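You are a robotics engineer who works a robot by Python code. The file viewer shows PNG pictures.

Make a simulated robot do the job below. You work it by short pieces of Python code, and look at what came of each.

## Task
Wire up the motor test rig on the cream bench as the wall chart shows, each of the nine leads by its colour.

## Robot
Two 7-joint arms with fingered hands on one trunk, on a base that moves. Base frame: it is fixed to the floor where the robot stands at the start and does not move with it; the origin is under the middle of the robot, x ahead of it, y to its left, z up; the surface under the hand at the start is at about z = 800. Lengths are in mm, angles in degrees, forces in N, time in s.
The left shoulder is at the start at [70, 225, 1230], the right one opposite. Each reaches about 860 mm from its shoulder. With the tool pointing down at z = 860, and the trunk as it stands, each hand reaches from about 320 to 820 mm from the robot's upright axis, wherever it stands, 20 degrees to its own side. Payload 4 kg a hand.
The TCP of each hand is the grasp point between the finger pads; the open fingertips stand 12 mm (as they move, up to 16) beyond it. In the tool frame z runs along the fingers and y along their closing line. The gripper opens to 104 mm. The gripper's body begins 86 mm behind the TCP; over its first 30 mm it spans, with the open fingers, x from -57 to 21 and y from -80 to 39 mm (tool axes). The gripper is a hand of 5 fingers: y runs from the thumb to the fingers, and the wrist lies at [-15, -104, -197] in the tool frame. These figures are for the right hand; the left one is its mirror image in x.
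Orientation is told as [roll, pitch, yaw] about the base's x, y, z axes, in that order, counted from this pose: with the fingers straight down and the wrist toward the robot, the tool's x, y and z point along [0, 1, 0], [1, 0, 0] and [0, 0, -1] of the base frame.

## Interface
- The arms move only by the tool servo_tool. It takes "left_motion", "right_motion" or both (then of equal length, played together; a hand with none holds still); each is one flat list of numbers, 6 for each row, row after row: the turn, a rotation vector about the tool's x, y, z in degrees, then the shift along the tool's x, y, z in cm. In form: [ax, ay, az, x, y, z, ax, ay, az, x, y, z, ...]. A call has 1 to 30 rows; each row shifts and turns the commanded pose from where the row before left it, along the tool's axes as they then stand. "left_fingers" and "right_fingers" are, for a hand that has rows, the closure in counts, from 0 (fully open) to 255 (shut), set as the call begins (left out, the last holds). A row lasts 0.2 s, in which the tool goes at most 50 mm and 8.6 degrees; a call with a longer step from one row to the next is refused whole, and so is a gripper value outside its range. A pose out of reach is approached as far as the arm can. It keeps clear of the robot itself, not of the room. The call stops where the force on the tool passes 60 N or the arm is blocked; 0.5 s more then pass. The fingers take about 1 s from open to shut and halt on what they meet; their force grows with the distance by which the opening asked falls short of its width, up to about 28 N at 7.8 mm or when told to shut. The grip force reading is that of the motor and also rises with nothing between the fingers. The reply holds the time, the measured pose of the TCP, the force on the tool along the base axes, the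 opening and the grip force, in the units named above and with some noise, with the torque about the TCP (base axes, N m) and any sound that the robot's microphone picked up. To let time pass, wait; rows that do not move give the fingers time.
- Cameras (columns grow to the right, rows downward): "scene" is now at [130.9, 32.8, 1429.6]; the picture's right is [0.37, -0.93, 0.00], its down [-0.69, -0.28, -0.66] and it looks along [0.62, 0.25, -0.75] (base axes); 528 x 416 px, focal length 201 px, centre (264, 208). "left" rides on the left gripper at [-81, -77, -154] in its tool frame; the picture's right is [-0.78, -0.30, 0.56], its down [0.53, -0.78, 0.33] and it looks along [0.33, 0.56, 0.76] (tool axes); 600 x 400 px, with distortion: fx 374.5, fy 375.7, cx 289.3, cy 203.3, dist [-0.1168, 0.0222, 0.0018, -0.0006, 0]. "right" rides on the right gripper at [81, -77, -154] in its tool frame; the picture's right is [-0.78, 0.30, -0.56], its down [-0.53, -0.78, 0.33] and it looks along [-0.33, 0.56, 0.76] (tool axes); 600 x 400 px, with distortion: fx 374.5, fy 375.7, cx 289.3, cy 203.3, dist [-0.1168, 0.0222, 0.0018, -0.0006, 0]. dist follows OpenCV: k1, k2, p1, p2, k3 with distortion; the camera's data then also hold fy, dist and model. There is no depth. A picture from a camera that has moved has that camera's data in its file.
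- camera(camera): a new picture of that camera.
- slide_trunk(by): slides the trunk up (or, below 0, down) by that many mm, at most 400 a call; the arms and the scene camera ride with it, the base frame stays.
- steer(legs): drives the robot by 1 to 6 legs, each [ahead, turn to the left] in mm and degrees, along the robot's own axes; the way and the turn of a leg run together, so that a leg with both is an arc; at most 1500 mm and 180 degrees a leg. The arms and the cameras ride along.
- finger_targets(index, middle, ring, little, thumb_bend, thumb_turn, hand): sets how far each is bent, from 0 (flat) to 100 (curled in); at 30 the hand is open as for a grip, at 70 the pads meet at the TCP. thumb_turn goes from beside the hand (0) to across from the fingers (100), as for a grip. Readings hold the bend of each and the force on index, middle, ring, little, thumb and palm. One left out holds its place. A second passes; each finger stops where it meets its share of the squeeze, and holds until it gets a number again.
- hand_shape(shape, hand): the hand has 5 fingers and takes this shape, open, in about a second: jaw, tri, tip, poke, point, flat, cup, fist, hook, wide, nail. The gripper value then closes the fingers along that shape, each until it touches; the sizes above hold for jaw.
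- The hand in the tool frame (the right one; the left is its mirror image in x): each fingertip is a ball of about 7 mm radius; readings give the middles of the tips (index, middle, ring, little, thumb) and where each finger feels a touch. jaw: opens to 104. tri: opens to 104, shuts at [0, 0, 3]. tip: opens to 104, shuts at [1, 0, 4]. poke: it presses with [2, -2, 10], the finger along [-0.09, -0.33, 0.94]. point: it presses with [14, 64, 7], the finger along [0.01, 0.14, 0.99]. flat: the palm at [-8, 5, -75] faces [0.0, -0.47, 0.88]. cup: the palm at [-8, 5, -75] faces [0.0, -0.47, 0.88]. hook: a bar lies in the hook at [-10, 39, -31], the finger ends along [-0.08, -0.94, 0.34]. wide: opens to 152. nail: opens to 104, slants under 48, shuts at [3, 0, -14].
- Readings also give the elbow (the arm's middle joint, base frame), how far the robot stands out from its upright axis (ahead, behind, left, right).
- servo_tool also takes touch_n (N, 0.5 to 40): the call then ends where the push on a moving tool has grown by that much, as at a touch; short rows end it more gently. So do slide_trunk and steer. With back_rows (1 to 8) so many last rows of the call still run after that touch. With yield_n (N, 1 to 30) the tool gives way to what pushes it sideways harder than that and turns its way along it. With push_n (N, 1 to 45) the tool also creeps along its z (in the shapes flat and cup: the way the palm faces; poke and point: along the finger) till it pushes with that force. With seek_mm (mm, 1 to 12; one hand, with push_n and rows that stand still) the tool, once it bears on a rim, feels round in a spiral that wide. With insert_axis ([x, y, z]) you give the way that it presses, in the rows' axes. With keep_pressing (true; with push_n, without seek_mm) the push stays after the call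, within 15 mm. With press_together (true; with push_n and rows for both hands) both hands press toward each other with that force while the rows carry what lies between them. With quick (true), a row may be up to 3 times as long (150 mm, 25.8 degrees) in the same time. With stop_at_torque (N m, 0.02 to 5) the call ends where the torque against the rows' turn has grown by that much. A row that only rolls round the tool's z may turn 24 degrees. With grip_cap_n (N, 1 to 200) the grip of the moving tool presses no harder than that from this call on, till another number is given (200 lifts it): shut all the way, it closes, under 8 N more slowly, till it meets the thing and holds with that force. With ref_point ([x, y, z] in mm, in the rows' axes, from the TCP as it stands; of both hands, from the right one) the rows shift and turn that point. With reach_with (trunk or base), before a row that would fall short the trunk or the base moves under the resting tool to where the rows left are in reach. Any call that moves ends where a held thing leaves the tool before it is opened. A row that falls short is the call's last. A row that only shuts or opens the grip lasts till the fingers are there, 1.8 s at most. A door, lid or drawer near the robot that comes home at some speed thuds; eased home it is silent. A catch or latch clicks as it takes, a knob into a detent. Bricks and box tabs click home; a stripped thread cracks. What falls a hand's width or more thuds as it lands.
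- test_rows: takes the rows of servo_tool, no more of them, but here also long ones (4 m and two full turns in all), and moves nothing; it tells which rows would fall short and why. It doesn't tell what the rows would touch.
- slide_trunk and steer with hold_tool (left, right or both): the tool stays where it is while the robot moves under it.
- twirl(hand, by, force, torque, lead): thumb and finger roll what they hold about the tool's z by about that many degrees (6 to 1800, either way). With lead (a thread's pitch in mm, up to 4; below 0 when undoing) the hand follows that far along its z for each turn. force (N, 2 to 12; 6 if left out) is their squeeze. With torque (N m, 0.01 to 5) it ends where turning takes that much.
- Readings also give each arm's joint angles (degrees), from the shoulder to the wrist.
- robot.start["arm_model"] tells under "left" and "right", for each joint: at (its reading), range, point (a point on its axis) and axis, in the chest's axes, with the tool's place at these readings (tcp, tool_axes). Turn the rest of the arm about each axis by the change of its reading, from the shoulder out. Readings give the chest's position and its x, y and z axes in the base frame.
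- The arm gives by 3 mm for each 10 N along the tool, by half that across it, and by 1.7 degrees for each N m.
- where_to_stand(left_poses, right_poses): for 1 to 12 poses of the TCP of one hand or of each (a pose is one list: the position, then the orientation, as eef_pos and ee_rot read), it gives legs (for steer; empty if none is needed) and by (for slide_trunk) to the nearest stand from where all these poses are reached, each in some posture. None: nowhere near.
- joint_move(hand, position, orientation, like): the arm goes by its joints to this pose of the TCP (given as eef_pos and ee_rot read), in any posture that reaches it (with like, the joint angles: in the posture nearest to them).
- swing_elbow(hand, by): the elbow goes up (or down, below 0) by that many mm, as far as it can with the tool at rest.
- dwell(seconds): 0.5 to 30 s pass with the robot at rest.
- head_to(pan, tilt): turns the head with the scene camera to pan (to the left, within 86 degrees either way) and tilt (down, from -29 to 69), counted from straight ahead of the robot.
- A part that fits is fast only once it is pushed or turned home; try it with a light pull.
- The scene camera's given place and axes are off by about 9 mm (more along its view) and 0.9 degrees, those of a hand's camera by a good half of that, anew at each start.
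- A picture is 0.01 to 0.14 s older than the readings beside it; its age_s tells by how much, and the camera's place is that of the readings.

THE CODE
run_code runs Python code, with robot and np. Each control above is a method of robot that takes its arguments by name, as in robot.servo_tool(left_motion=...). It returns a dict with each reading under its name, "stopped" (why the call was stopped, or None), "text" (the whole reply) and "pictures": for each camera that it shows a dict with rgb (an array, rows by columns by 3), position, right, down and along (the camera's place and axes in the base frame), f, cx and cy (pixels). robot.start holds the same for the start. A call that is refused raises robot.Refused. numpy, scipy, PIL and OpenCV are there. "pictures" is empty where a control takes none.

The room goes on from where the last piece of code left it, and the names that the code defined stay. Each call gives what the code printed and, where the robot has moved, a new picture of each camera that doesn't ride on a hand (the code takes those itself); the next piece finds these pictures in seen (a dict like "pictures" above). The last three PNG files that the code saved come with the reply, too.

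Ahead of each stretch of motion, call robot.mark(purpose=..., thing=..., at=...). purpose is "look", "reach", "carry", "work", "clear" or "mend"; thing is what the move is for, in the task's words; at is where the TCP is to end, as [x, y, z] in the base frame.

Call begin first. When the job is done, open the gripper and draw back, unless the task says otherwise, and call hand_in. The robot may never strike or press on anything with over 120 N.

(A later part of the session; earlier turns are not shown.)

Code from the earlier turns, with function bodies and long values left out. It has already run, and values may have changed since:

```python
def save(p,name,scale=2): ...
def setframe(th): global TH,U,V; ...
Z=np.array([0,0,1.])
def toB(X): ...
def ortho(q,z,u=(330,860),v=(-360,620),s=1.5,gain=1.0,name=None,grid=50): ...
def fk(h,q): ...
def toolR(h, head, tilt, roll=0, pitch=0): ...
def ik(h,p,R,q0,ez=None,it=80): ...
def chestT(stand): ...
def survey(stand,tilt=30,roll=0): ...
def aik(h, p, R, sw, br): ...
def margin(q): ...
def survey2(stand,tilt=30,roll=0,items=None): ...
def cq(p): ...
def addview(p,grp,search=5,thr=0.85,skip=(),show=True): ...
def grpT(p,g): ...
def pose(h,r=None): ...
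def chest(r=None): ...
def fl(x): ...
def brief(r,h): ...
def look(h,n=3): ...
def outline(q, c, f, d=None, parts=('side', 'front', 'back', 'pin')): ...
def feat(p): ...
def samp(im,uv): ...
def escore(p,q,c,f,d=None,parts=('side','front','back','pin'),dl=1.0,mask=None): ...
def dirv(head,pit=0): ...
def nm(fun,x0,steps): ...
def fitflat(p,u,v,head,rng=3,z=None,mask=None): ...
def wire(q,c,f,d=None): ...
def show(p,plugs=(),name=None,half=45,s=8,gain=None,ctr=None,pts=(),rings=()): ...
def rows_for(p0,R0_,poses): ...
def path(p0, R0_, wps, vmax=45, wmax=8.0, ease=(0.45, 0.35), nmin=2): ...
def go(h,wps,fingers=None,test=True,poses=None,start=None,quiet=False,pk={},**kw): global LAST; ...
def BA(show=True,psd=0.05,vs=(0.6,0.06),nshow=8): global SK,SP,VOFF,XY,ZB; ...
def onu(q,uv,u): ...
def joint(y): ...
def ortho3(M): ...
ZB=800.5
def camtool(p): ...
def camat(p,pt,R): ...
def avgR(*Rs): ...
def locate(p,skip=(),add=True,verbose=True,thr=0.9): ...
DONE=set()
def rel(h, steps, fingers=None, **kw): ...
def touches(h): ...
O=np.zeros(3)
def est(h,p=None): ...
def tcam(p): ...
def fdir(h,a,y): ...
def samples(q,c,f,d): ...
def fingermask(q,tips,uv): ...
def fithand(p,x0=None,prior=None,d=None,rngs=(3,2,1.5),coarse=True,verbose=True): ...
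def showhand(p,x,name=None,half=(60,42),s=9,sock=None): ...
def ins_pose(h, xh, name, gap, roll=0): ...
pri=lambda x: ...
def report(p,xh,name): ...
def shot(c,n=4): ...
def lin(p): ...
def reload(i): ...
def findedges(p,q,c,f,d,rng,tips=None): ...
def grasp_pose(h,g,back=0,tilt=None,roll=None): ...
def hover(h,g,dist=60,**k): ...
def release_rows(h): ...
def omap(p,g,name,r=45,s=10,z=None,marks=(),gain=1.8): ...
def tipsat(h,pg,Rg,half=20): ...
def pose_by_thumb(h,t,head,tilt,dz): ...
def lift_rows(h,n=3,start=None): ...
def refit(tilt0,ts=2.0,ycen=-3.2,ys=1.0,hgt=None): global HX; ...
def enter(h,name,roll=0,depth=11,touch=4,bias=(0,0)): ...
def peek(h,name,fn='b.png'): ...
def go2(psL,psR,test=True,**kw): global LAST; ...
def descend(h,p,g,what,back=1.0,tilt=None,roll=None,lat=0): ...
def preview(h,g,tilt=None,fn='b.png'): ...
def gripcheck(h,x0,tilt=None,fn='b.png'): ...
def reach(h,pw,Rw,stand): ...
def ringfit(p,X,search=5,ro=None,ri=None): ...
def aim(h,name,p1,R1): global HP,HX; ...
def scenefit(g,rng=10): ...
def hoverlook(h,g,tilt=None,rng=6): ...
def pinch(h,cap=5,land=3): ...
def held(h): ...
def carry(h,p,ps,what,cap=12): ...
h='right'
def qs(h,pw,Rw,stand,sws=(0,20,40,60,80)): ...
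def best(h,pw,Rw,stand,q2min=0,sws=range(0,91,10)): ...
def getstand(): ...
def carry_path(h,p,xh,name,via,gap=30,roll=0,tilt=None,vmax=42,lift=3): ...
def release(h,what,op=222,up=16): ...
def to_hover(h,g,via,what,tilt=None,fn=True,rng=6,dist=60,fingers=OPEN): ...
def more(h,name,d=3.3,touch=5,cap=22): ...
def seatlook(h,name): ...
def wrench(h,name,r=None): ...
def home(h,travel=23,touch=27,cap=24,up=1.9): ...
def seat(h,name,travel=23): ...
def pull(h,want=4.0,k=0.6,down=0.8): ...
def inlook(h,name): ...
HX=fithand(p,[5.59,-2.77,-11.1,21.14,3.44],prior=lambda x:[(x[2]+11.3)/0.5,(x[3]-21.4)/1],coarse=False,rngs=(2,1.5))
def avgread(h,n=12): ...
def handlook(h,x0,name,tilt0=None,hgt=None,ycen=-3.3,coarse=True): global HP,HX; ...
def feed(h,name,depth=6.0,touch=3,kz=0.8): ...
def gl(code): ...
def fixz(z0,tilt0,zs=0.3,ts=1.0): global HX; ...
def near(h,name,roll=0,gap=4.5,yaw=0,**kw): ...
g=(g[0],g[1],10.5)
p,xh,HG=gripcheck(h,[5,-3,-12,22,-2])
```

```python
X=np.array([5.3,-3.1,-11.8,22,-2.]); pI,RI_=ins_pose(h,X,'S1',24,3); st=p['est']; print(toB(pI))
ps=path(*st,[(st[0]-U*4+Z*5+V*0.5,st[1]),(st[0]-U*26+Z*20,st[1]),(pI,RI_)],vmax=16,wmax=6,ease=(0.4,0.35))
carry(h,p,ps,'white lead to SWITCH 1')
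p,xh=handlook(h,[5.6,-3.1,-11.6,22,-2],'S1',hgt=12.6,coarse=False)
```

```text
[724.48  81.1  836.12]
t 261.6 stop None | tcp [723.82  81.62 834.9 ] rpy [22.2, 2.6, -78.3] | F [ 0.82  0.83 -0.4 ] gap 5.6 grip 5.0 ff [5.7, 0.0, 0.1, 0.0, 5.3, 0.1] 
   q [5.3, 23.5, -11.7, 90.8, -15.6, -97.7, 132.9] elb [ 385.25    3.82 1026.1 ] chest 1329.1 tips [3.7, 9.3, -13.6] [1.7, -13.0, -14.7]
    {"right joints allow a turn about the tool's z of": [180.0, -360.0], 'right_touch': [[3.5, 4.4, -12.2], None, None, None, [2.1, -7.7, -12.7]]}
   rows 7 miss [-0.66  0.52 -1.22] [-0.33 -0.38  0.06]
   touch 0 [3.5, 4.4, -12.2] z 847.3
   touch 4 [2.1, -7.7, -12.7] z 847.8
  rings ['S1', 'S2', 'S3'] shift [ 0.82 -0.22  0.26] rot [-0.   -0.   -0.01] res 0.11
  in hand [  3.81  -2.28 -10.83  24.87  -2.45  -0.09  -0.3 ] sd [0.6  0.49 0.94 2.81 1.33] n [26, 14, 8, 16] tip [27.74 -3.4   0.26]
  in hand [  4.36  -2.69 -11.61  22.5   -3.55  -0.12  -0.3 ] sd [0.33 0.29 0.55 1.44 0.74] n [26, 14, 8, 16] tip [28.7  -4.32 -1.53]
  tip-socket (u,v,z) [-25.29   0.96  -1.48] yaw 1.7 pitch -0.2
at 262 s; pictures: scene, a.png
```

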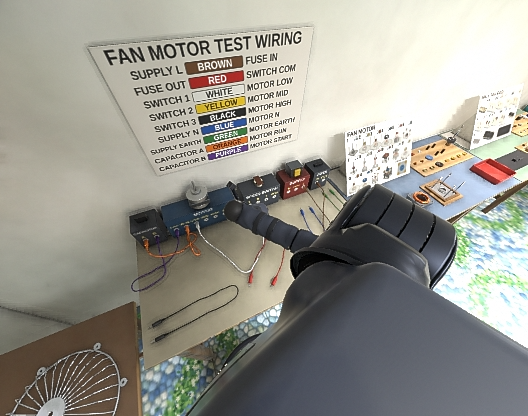

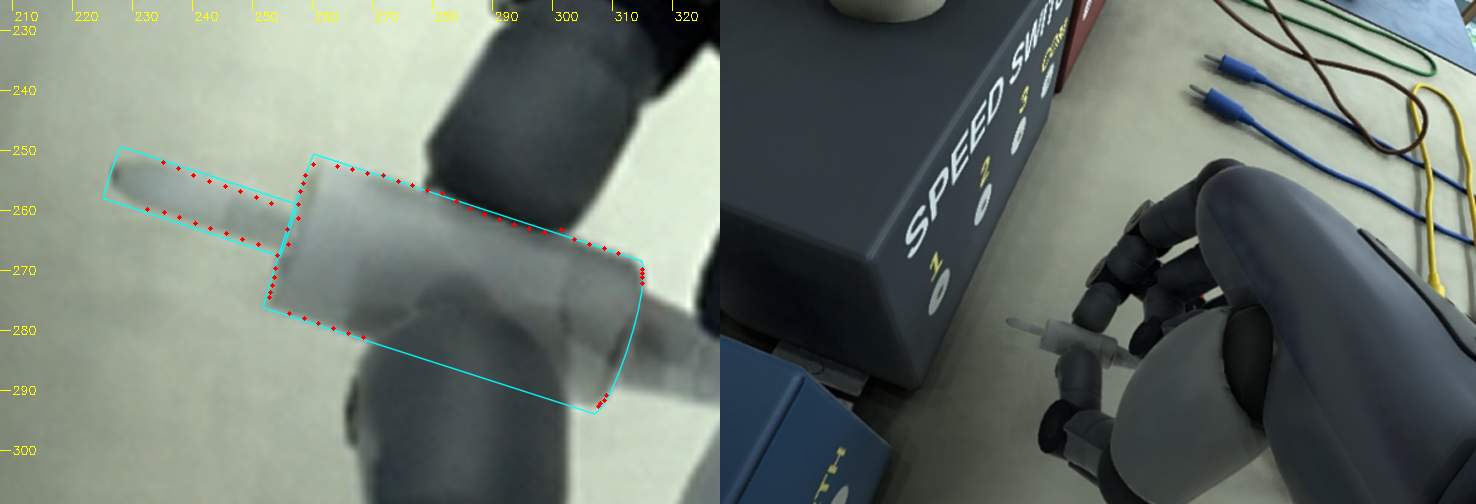

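```python
fixz(-12.0,21.8,0.25,0.6)
robot.mark(purpose='work',thing='white lead into SWITCH 1',at=fl(ins_pose(h,HX,'S1',-13.6,3)[0]))
d=near(h,'S1',roll=3)
```

```text
in hand [  4.56  -2.84 -11.96  21.84  -3.93  -0.15  -0.33] sd [0.14 0.14 0.24 0.56 0.46] n [26, 15, 8, 16] tip [29.01 -4.65 -2.16]
t 262.8 stop None | tcp [743.28  81.22 835.8 ] rpy [21.4, 3.4, -80.0] | F [0.36 0.63 0.5 ] gap 5.6 grip 5.7 ff [5.5, 0.0, 0.0, 0.0, 5.3, 0.0] 
   q [9.4, 23.5, -11.6, 86.1, -13.9, -97.4, 132.9] elb [ 403.69   13.24 1035.3 ] chest 1329.1 tips [3.7, 9.3, -13.6] [1.7, -13.0, -14.7]
    {"right joints allow a turn about the tool's z of": [170.0, -360.0], 'right_touch': [[2.9, 4.1, -12.3], None, None, None, [1.8, -7.1, -12.6]]}
  readings-commanded [-1.32  0.23 -0.89] ring (array([1.12, 1.31]), np.float64(0.86)) shift [ 0.6  -0.32  0.16]
  in hand [  4.44  -2.74 -11.87  21.51  -3.94  -0.19  -0.36] sd [0.15 0.15 0.25 0.64 0.48] n [26, 15, 8, 15] tip [28.94 -4.55 -2.21]
  tip-socket (u,v,z) [-4.76 -0.26 -0.39] yaw 0.2 pitch 0.2
at 263 s; pictures: scene, b.png
```

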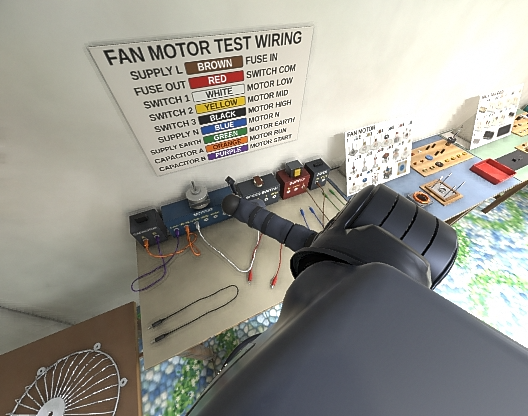

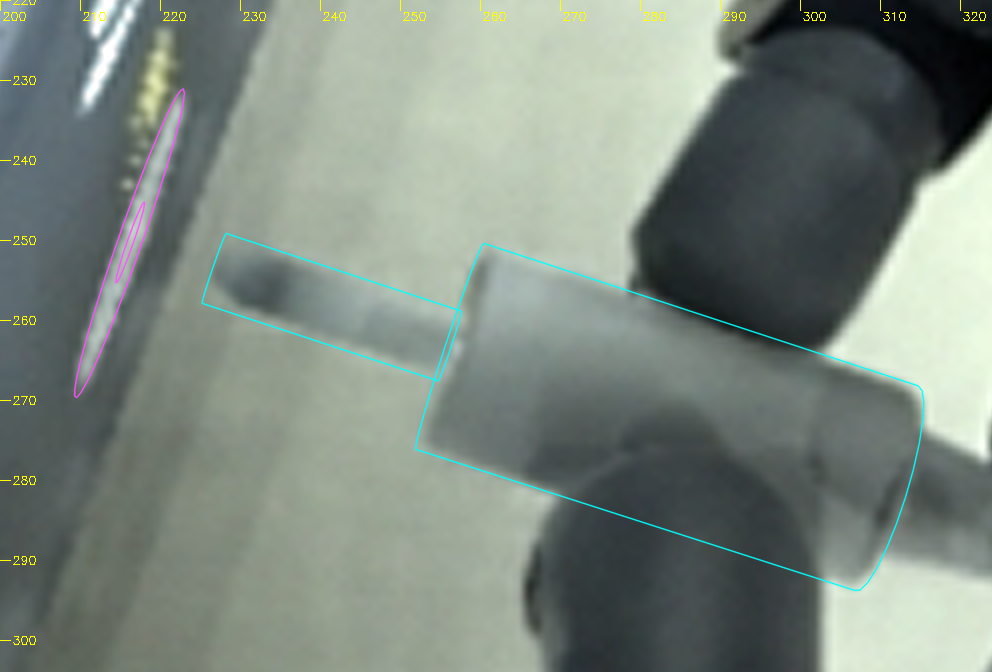

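```python
dd,slip=feed(h,'S1',touch=2.5)
```

```text
tip-socket (u,v,z) [-4.76 -0.26 -0.39] yaw 0.2 pitch 0.2
t 265.4 stop stopped in row 8 (right hand): the force on the tool changed by as much as was asked; the commanded pose now lies on the row's line, as far along as the tool got | tcp [752.83  81.99 835.8 ] rpy [21.4, 3.4, -79.9] | F [-1.81 -1.1  -0.9 ] gap 4.8 grip 10.4 ff [7.9, 0.1, 0.0, 0.0, 7.7, 0.0] 
   q [10.7, 23.3, -11.5, 84.4, -14.0, -96.7, 132.4] elb [ 408.38   18.58 1032.5 ] chest 1329.1 tips [5.4, 7.8, -13.0] [3.3, -12.6, -15.3]
    {"right joints allow a turn about the tool's z of": [170.0, -360.0], 'stopped in row 8 (right hand)': "the force on the tool changed by as much as was asked; the commanded pose now lies on the row's line, as far along as the tool got", 'right_touch': [[3.7, 3.3, -12.1], None, None, None, [3.4, -7.9, -12.2]]}
   rows 8 miss [-1.21  0.54 -0.32] [-0.   0.   0.1]
   touch 0 [3.7, 3.3, -12.1] z 848.2
   touch 4 [3.4, -7.9, -12.2] z 848.8
  F [-1.81 -1.1  -0.9 ] T about TCP [ 0.01 -0.01  0.  ] about the pin [-0.01 -0.01  0.03] tcp-socket [-22.66  -1.51 -13.39]
  in hand [  5.03  -3.15 -11.92  21.77  -2.97  -0.16  -0.32] sd [0.23 0.23 0.42 0.91 0.6 ] n [24, 12, 8, 12] tip [29.51 -4.52 -2.14]
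  tip-socket (u,v,z) [ 3.57  0.8  -0.96] yaw -0.6 pitch -0.2
  slip in hand -0.6
at 265 s; pictures: scene, b.png
```

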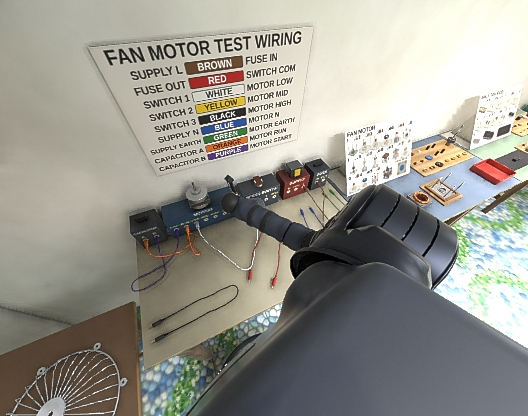

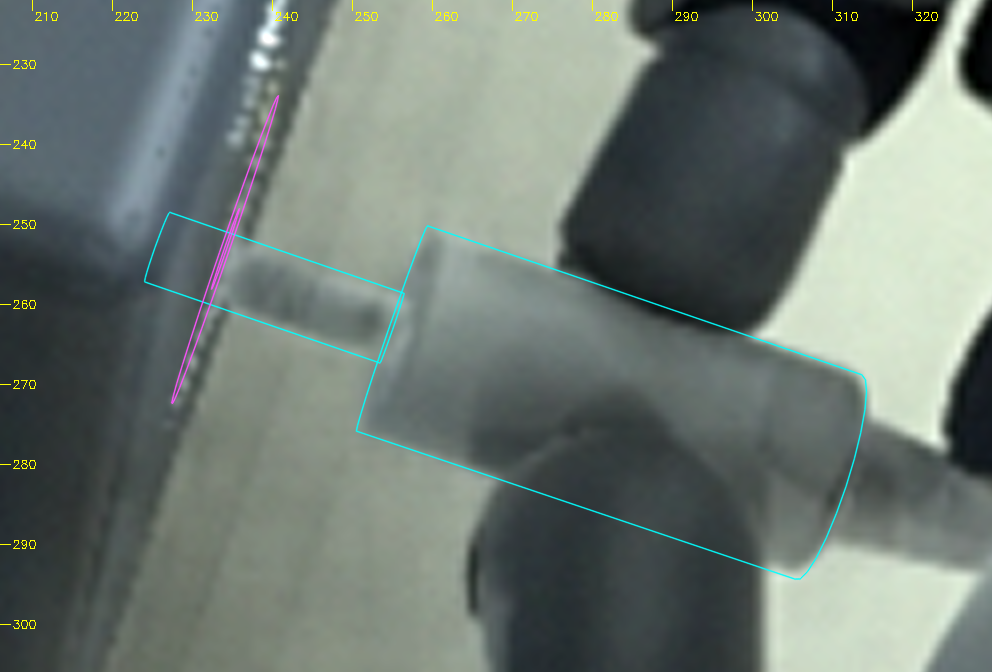

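```python
def seat(h,name,travel=20.8):
    r=rel(h,[(U*0.6,O),(U*1.0,O),(U*1.2,O)],grip_cap_n=24,fingers=255,quiet=True); print('  grip',r[h+'_grip_force']); touches(h); wrench(h,name)
    if r[h+'_grip_force']<17: print('grip did not rise'); inlook(h,name); return False
    n=int(round(travel/2.1))
    r=rel(h,[(U*travel/n+Z*1.9/n,O)]*n,touch_n=24); touches(h); wrench(h,name); ok='snap' in str(r.get('heard'))
    if ok:
        r=pull(h,4.0,0.63); F=np.array(r[h+'_mean force'])@U; print('  pull %.1f N'%F); DONE.add(name)
    seatlook(h,name); return ok
ok=seat(h,'S1'); print(ok)
```

```text
grip 23.8
   touch 0 [3.2, 2.8, -11.2] z 847.9
   touch 4 [4.3, -8.1, -11.0] z 848.8
  F [-4.59  1.01  0.3 ] T about TCP [-0.01 -0.04  0.03] about the pin [0.   0.03 0.01] tcp-socket [-19.67   0.65 -12.69]
t 268.4 stop None | tcp [765.97  82.3  837.3 ] rpy [21.2, 3.3, -80.2] | F [-19.96   0.42   0.9 ] gap 3.8 grip 23.9 ff [24.7, 0.0, 0.0, 0.0, 24.2, 0.0] 
   q [13.8, 23.0, -11.5, 80.4, -13.8, -95.7, 131.3] elb [ 424.64   23.69 1036.8 ] chest 1328.4 tips [4.2, 8.2, -12.5] [0.1, -11.9, -15.3]
    {"right joints allow a turn about the tool's z of": [140.0, -360.0], 'heard': 'snap', 'right_touch': [[2.6, 3.6, -11.2], None, None, None, [1.8, -8.2, -12.2]]}
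   rows 10 miss [-10.65  -1.84  -1.1 ] [-0.25  0.26 -0.18]
   touch 0 [2.6, 3.6, -11.2] z 848.5
   touch 4 [1.8, -8.2, -12.2] z 849.8
  F [-19.96   0.42   0.9 ] T about TCP [ 0.03 -0.19 -0.06] about the pin [ 0.03  0.06 -0.09] tcp-socket [ -9.52  -1.2  -11.89]
t 270.0 stop None | tcp [762.43  82.54 837.6 ] rpy [21.5, 3.3, -80.0] | F [2.47 0.84 0.5 ] gap 3.3 grip 23.6 ff [17.8, 0.0, 0.0, 0.0, 18.5, 0.0] 
   q [12.4, 23.0, -11.1, 82.4, -14.2, -96.0, 131.5] elb [ 417.86   22.87 1034.4 ] chest 1328.8 tips [4.1, 7.2, -13.4] [2.1, -11.7, -14.9]
    {"right joints allow a turn about the tool's z of": [160.0, -360.0], 'left_mean force': [0.13, 0.05, -0.12], 'right_mean force': [2.59, 1.24, 0.76], 'right_touch': [[4.1, 2.6, -11.1], None, None, None, [3.1, -8.1, -10.4]]}
   rows 6 miss [11.55  0.24  1.1 ] [ 0.05 -0.3   0.18]
  pull 2.8 N
True
at 270 s; pictures: scene, b.png, a.png
```

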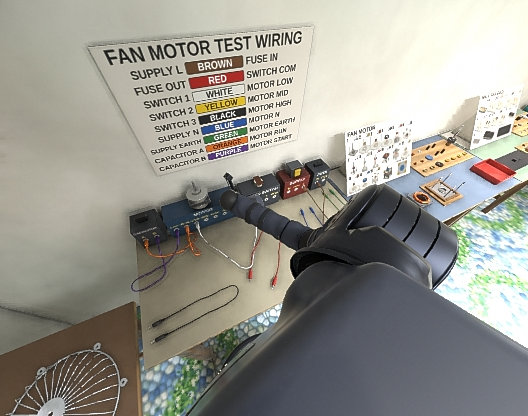

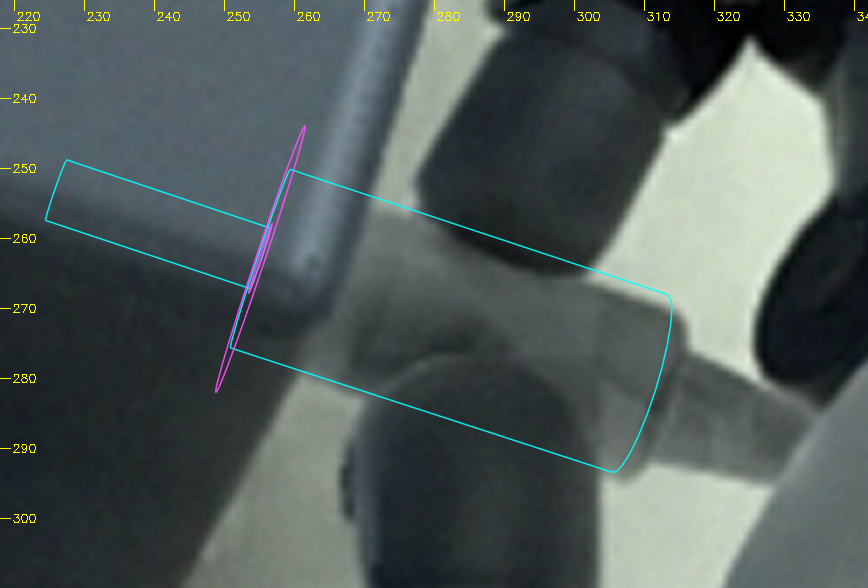

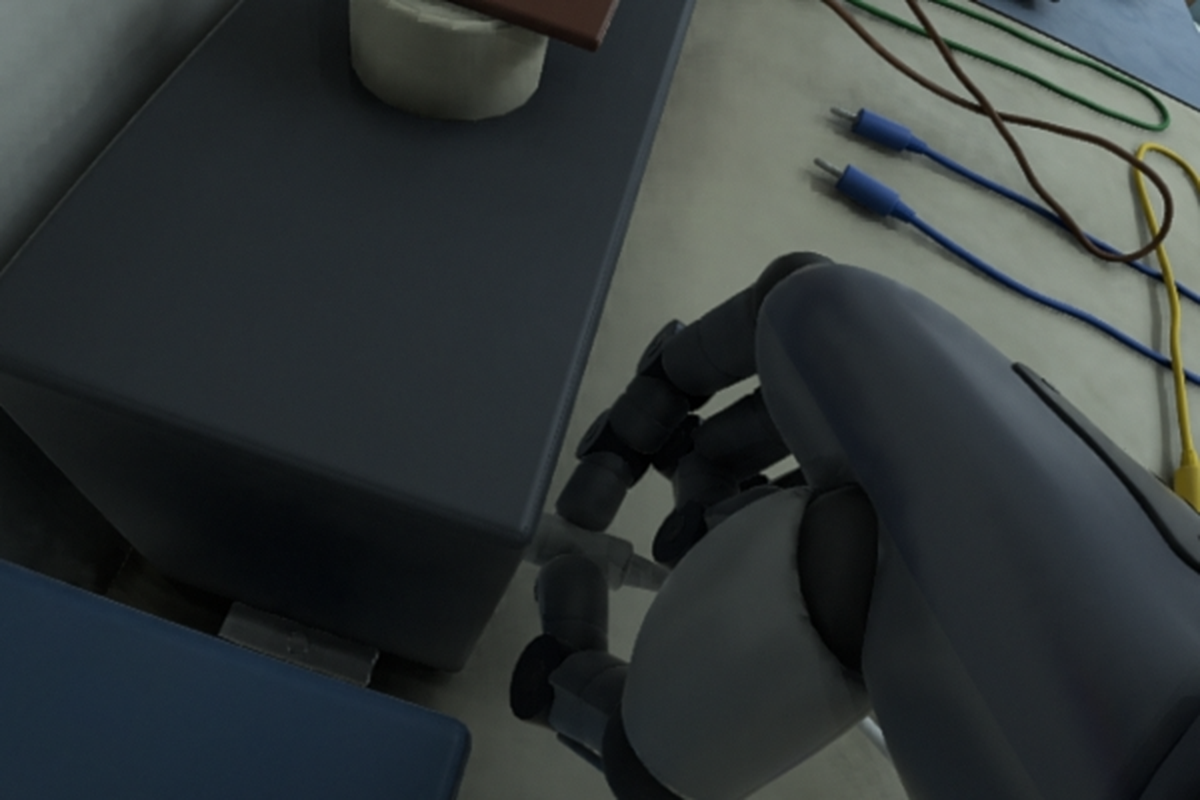

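```python
release(h,'white lead at SWITCH 1')
p,g=to_hover(h,(472,-25,85),[(712,72,888,8),(570,5,890,55)],'yellow lead, first plug',rng=8)
if p is not None:
    save(p,'b.png',2); sc=shot('scene',4); ortho(cq(sc),ZB+4,u=(380,800),v=(-360,460),s=1.6,name='c.png');
```

```text
t 271.3 stop None | tcp [758.47  79.8  853.8 ] rpy [21.6, 3.5, -79.9] | F [-0.31 -0.44  0.  ] gap 14.9 grip 0.1 ff [0.0, 0.0, 0.1, 0.0, 0.0, 0.0] 
   q [11.7, 23.6, -10.4, 86.0, -13.9, -98.7, 130.3] elb [ 415.45   17.59 1035.1 ] chest 1328.0 tips [2.8, 15.1, -14.4] [1.9, -15.8, -15.0]
    {"right joints allow a turn about the tool's z of": [170.0, -360.0]}
   rows 4 miss [-1.08 -2.74  0.2 ] [ 0.21 -0.06  0.09]
t 274.6 stop None | tcp [471.97 -42.94 851.4 ] rpy [21.7, 0.0, 8.4] | F [ 0.78 -0.19  0.  ] gap 23.5 grip 0.1 ff [0.0, 0.0, 0.0, 0.1, 0.1, 0.0] 
   q [-66.7, 21.1, 31.4, 115.4, 69.5, -22.1, -2.1] elb [  96.07 -133.4  1191.3 ] chest 1328.5 tips [1.7, 18.6, -13.3] [1.9, -20.4, -15.3]
    {"right joints allow a turn about the tool's z of": [110.0, 0.0]}
   rows 13 miss [1.08 1.59 0.2 ] [-0.3  -0.04 -0.23]
  rings ['SN', 'SE', 'FOUT'] shift [-0.16 -0.2   0.07] rot [-0.01 -0.01 -0.02] res 0.09
  plug [472.62 -23.27  84.14] 4.47
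at 275 s; pictures: scene, a.png, b.png, c.png
```

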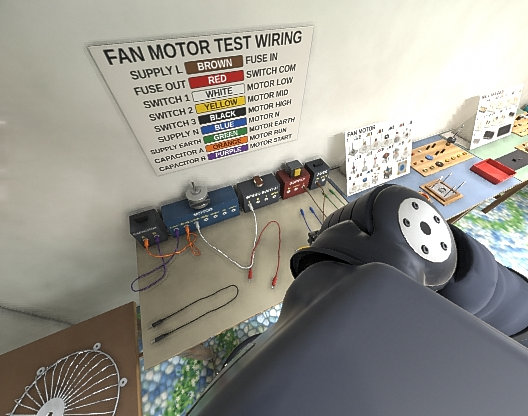

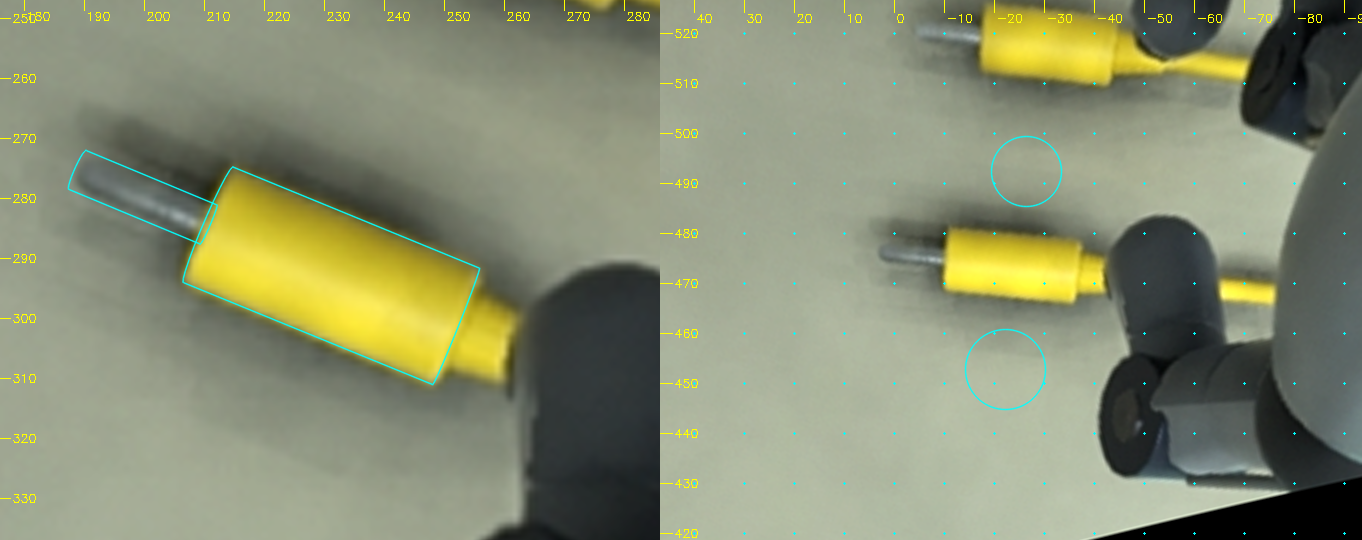

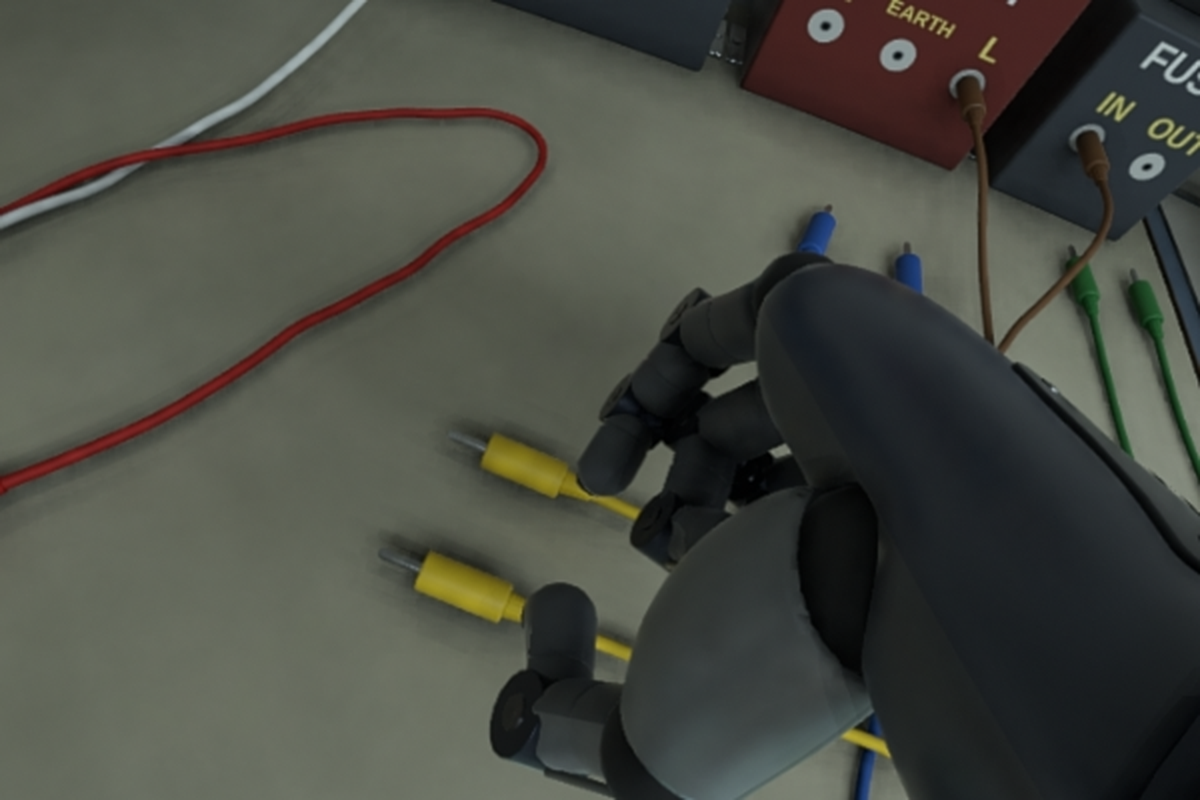

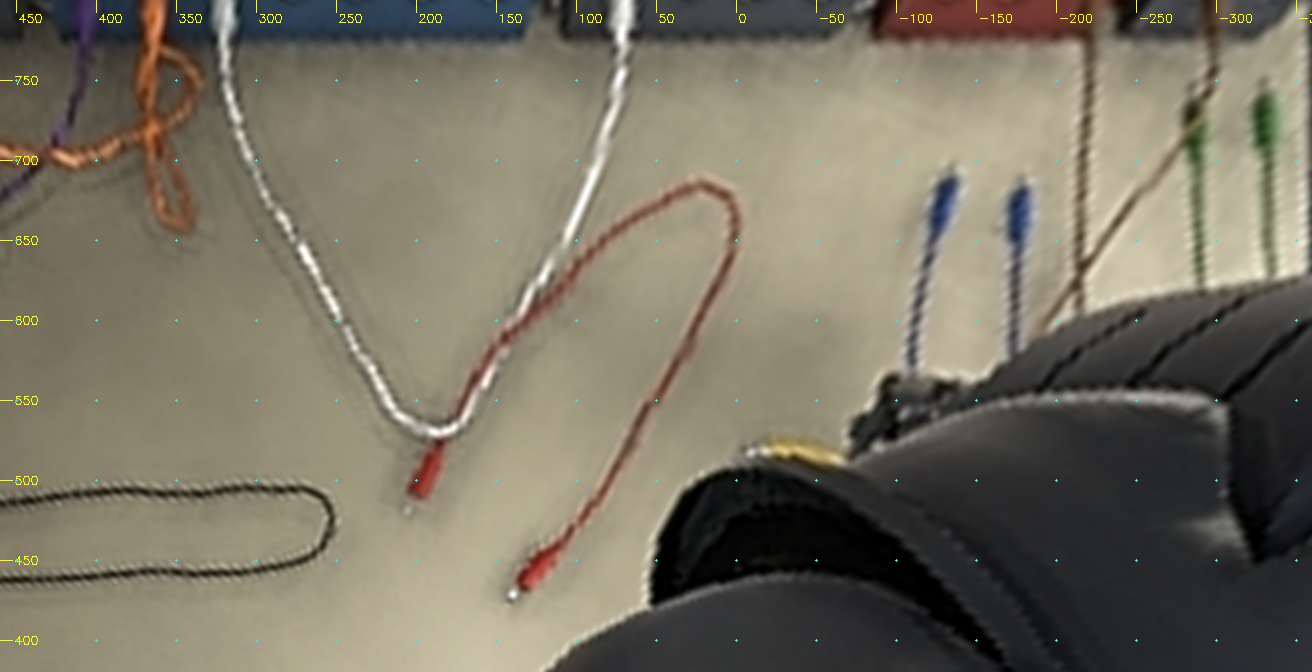

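```python
pg,Rg=descend(h,p,g,'yellow lead, first plug',back=2.0)
p,xh=preview(h,g)
```

```text
t 276.1 stop None | tcp [472.41 -22.05 798.  ] rpy [22.2, -0.1, 7.9] | F [-0.14 -1.   -0.1 ] gap 23.5 grip 0.1 ff [0.3, 0.0, 0.1, 0.1, 0.1, 0.0] 
   q [-56.1, 13.9, 28.5, 107.3, 69.8, -24.8, -12.8] elb [  95.16  -90.06 1137.7 ] chest 1328.4 tips [1.7, 18.6, -13.3] [1.9, -20.4, -15.3]
    {"right joints allow a turn about the tool's z of": [30.0, 0.0], 'right_touch': [[-2.0, 38.5, -19.1], None, None, None, None]}
   rows 6 miss [-0.9   0.35  0.93] [ 0.21 -0.07  0.13]
   touch 0 [-2.0, 38.5, -19.1] z 815.0
  in hand [ 2.48 -1.03 -8.66 22.02 -0.12 -0.01 -0.21] sd [0.15 0.13 0.25 0.85 0.51] n [40, 15, 8, 8] tip [26.95 -1.09  1.23]
  plug from pinch centre: along 2.0, side(+index) -0.4, tips above touch 1.8
at 276 s; pictures: scene, b.png
```

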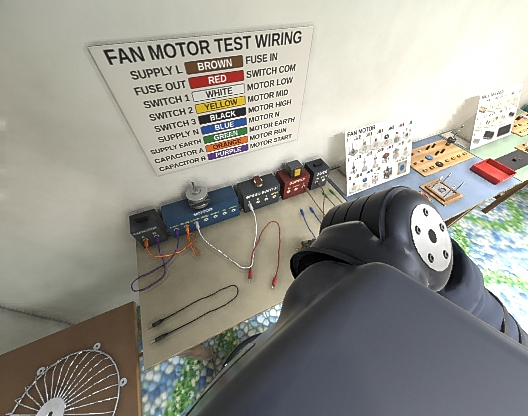

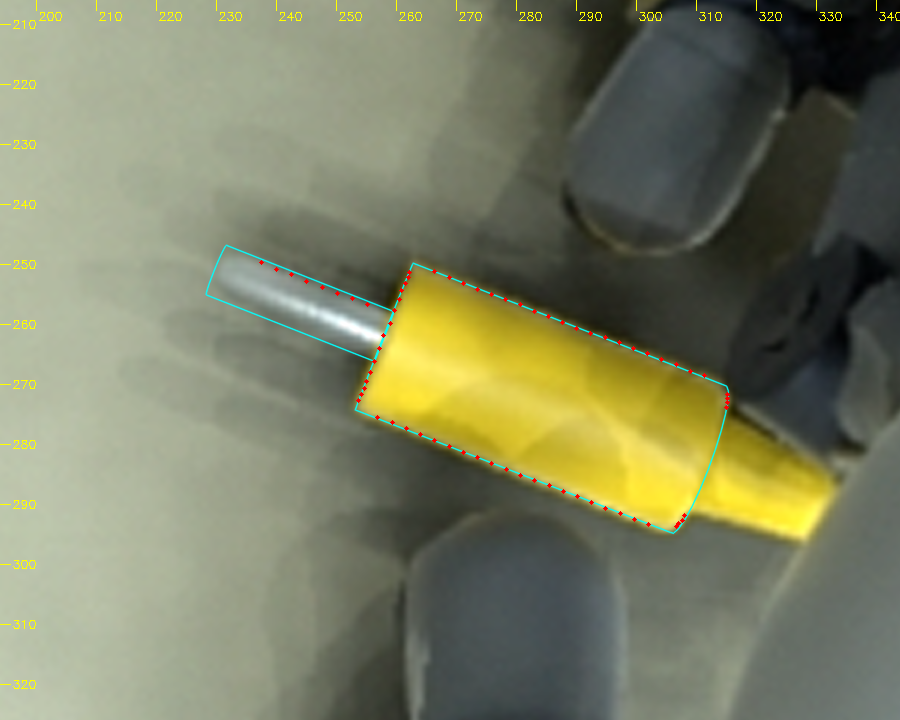

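```python
pinch(h); p,xh,HG=gripcheck(h,[4,-3,-12,22,0]); print(held(h))
ps=carry_path(h,p,xh,'MID',[(505,70,868,70),(610,215,872,32,3)],roll=5,vmax=40,gap=26)
```

```text
landed z 795.1 F 1.0
   touch 4 [-2.6, -22.0, -7.0] z 800.6
t 279.3 stop None | tcp [473.02 -22.51 793.8 ] rpy [22.2, -0.1, 7.9] | F [-0.85 -0.52  3.2 ] gap 7.0 grip 5.1 ff [5.7, 0.0, 0.1, 0.0, 6.9, 0.0] 
   q [-55.7, 14.1, 28.0, 106.4, 70.3, -24.3, -13.6] elb [  97.23  -88.3  1134.8 ] chest 1327.8 tips [3.8, 8.6, -13.7] [3.9, -12.5, -16.0]
    {"right joints allow a turn about the tool's z of": [30.0, 0.0], 'right_touch': [[3.7, 4.9, -12.1], None, None, None, [2.5, -8.8, -13.4]]}
   touch 0 [3.7, 4.9, -12.1] z 806.4
   touch 4 [2.5, -8.8, -13.4] z 807.1
  in hand [  4.38  -2.51 -12.41  22.12  -2.08  -0.08  -0.06] sd [0.56 0.48 0.93 2.   1.02] n [24, 15, 8, 8] tip [28.82 -3.47 -2.47]
  axis over bench 6.4 height over TCP if on bench 12.7
True
18 every row is in reach
at 279 s; pictures: scene, b.png
```

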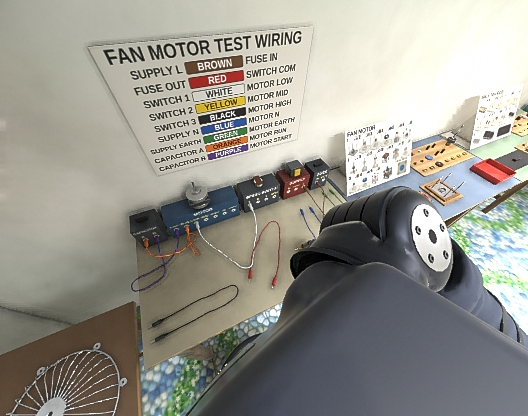

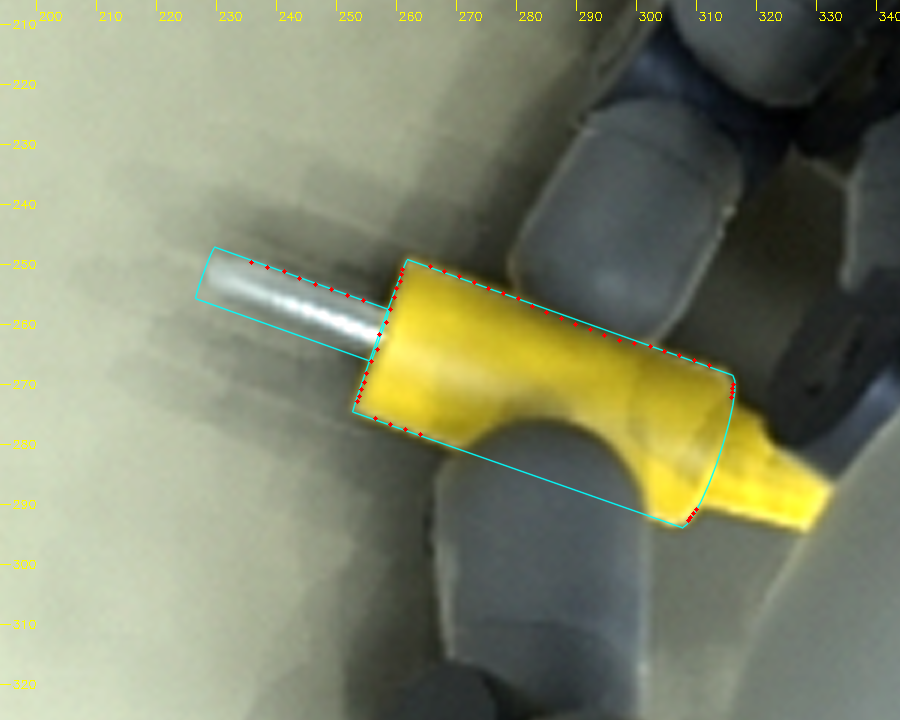

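```python
carry(h,p,ps,'yellow lead to MOTOR MID')
p,xh=handlook(h,xh,'MID',hgt=HG-0.2)
sc=shot('scene',4); ortho(cq(sc),ZB+4,u=(380,800),v=(-360,460),s=1.6,name='b.png');
```

```text
t 282.7 stop None | tcp [546.96 140.66 869.8 ] rpy [22.0, 1.7, -23.5] | F [-0.43 -0.92  0.1 ] gap 5.6 grip 12.4 ff [9.4, 0.0, 0.0, 0.1, 9.4, 0.0] 
   q [-35.0, -8.5, 10.0, 129.5, -18.4, -56.2, 61.9] elb [ 112.51   66.35 1047.1 ] chest 1328.5 tips [4.4, 8.6, -14.2] [2.7, -12.4, -15.5]
    {'right hand out of reach, approached as far as the arm can': "row 10 (row 10: the arm would meet the robot's body; short by 36.0 mm and 7.0 degrees)", "right joints allow a turn about the tool's z of": [0.0, -330.0], 'right_touch': [[4.3, 2.6, -11.6], None, None, None, [3.2, -8.2, -13.3]]}
   rows 18 miss [-176.63 -135.72   33.93] [-2.54 -2.3  54.93]
   touch 0 [4.3, 2.6, -11.6] z 882.1
   touch 4 [3.2, -8.2, -13.3] z 883.6
  rings ['HIGH', 'MN', 'ME', 'S2', 'S3', 'COM', 'SN', 'SE', 'FOUT'] shift [ 0.18  1.2  -0.28] rot [0.05 0.03 0.03] res 0.12
  in hand [  4.59  -3.16 -11.87  21.07  -2.31  -0.06  -0.3 ] sd [0.66 0.56 1.08 2.4  1.13] n [25, 15, 8, 16] tip [29.21 -4.23 -2.38]
  in hand [  4.49  -3.03 -11.68  21.63  -2.25  -0.05  -0.22] sd [0.32 0.28 0.54 1.38 0.72] n [23, 15, 8, 14] tip [29.01 -4.07 -1.96]
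  tip-socket (u,v,z) [-214.91 -112.25   32.21] yaw 55.2 pitch 0.4
at 283 s; pictures: scene, a.png, b.png
```

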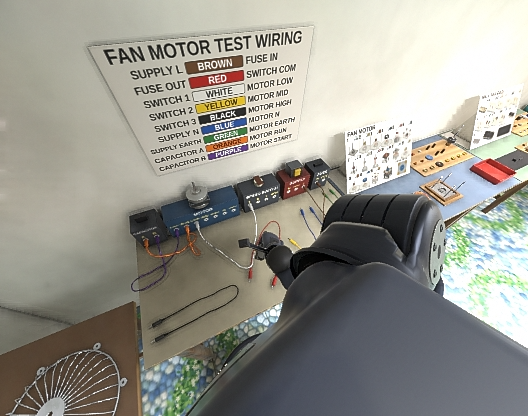

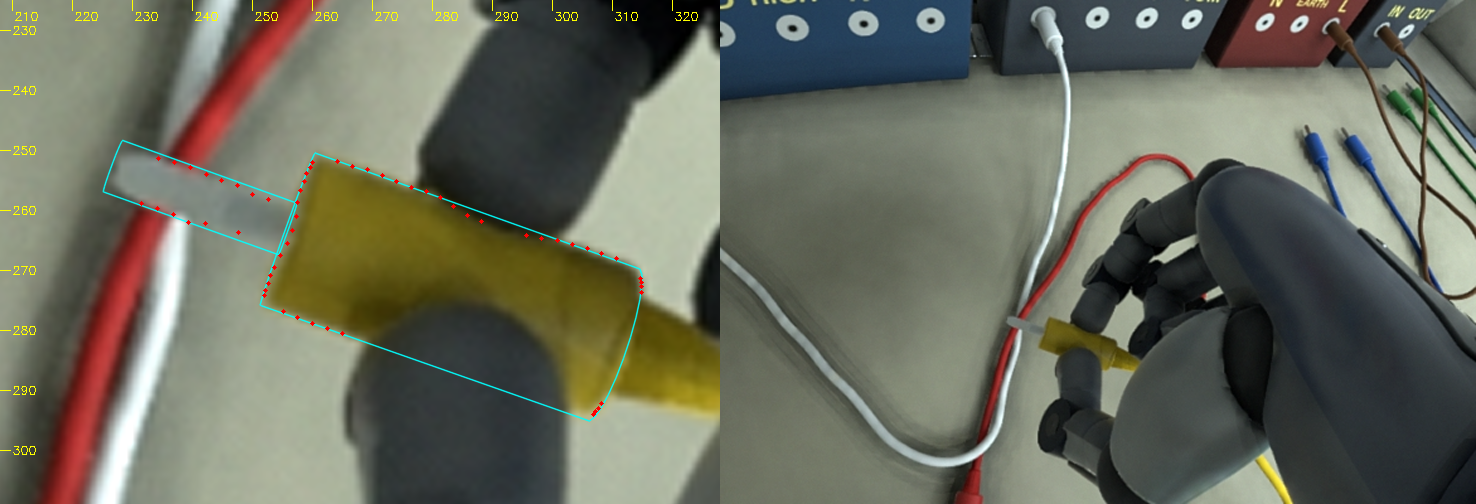

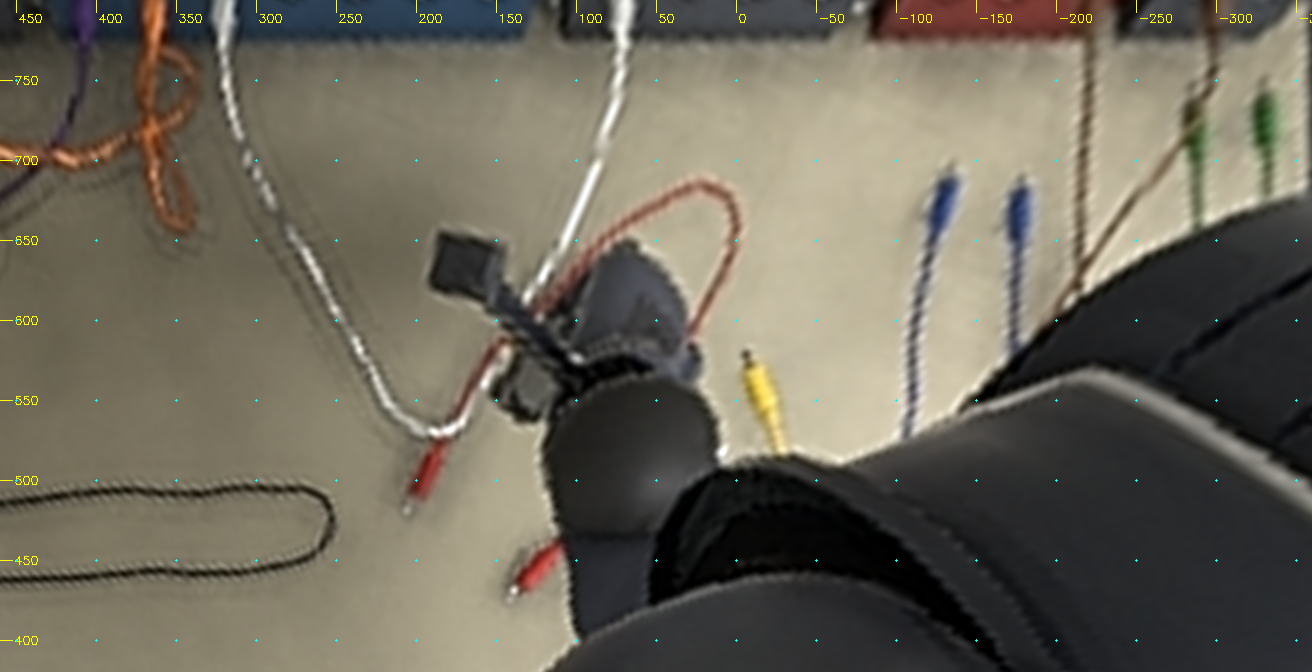

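```python
robot.mark(purpose='mend',thing='yellow lead to MOTOR MID',at=fl(pose(h)[0]))
LAST=robot.swing_elbow(hand=h,by=70); brief(LAST,h); touches(h)
p=look(h); locate(p)
ps=carry_path(h,p,HX,'MID',[(625,195,872,30,3)],roll=5,vmax=40,gap=26,lift=0)
```

```text
t 284.9 stop None | tcp [547.92 141.66 867.7 ] rpy [22.0, 1.4, -23.5] | F [ 0.38  0.73 -0.2 ] gap 5.6 grip 12.1 ff [9.6, 0.0, 0.0, 0.0, 9.3, 0.0] 
   q [-25.9, 47.9, -27.9, 129.5, -18.6, -77.8, 124.5] elb [ 313.91 -155.46 1117.1 ] chest 1327.3 tips [4.4, 8.6, -14.2] [2.7, -12.4, -15.5]
    {'right_touch': [[4.4, 2.9, -11.9], None, None, None, [3.1, -7.4, -12.3]]}
   touch 0 [4.4, 2.9, -11.9] z 880.3
   touch 4 [3.1, -7.4, -12.3] z 880.4
  rings ['HIGH', 'MN', 'ME', 'S2', 'S3', 'COM', 'SN', 'SE', 'FOUT'] shift [ 0.29  0.12 -0.27] rot [0.05 0.03 0.03] res 0.18
10 every row is in reach
at 285 s; pictures: scene
```

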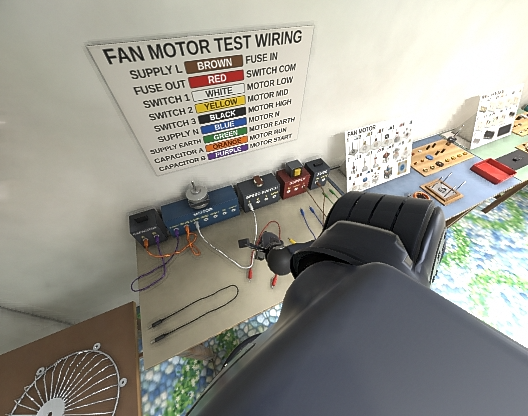

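```python
carry(h,p,ps,'yellow lead to MOTOR MID')
p,xh=handlook(h,HX,'MID',hgt=HG-0.2)
sc=shot('scene',4); ortho(cq(sc),ZB+4,u=(380,800),v=(-360,460),s=1.6,name='b.png');
```

```text
t 287.2 stop None | tcp [723.72 277.66 838.4 ] rpy [22.0, 5.0, -78.5] | F [ 0.05  0.19 -0.2 ] gap 5.5 grip 12.1 ff [9.6, 0.0, 0.1, 0.0, 9.5, 0.0] 
   q [22.3, 3.4, -22.6, 73.1, -25.3, -103.6, 140.9] elb [ 417.46  150.66 1028.1 ] chest 1328.3 tips [4.4, 8.6, -14.2] [2.7, -12.4, -15.5]
    {"right joints allow a turn about the tool's z of": [60.0, -360.0], 'right_touch': [[3.8, 4.0, -12.4], None, None, None, [3.7, -7.7, -13.8]]}
   rows 10 miss [0.54 1.84 1.94] [ 0.04 -0.19  0.11]
   touch 0 [3.8, 4.0, -12.4] z 850.9
   touch 4 [3.7, -7.7, -13.8] z 853.2
  rings ['MID', 'HIGH', 'MN'] shift [ 0.12 -0.24  0.41] rot [-0.   -0.01 -0.01] res 0.08
  in hand [ 4.13 -2.08 -9.81 20.73 -0.01 -0.02 -0.16] sd [0.76 0.62 1.22 2.66 1.27] n [25, 15, 6, 15] tip [28.82 -2.08 -0.47]
  in hand [  4.71  -2.56 -10.88  20.08  -0.55  -0.07  -0.17] sd [0.34 0.3  0.58 1.4  0.73] n [24, 15, 6, 15] tip [29.5  -2.82 -1.81]
  tip-socket (u,v,z) [-25.5  -0.1   2.3] yaw -1.8 pitch 1.9
at 287 s; pictures: scene, a.png, b.png
```

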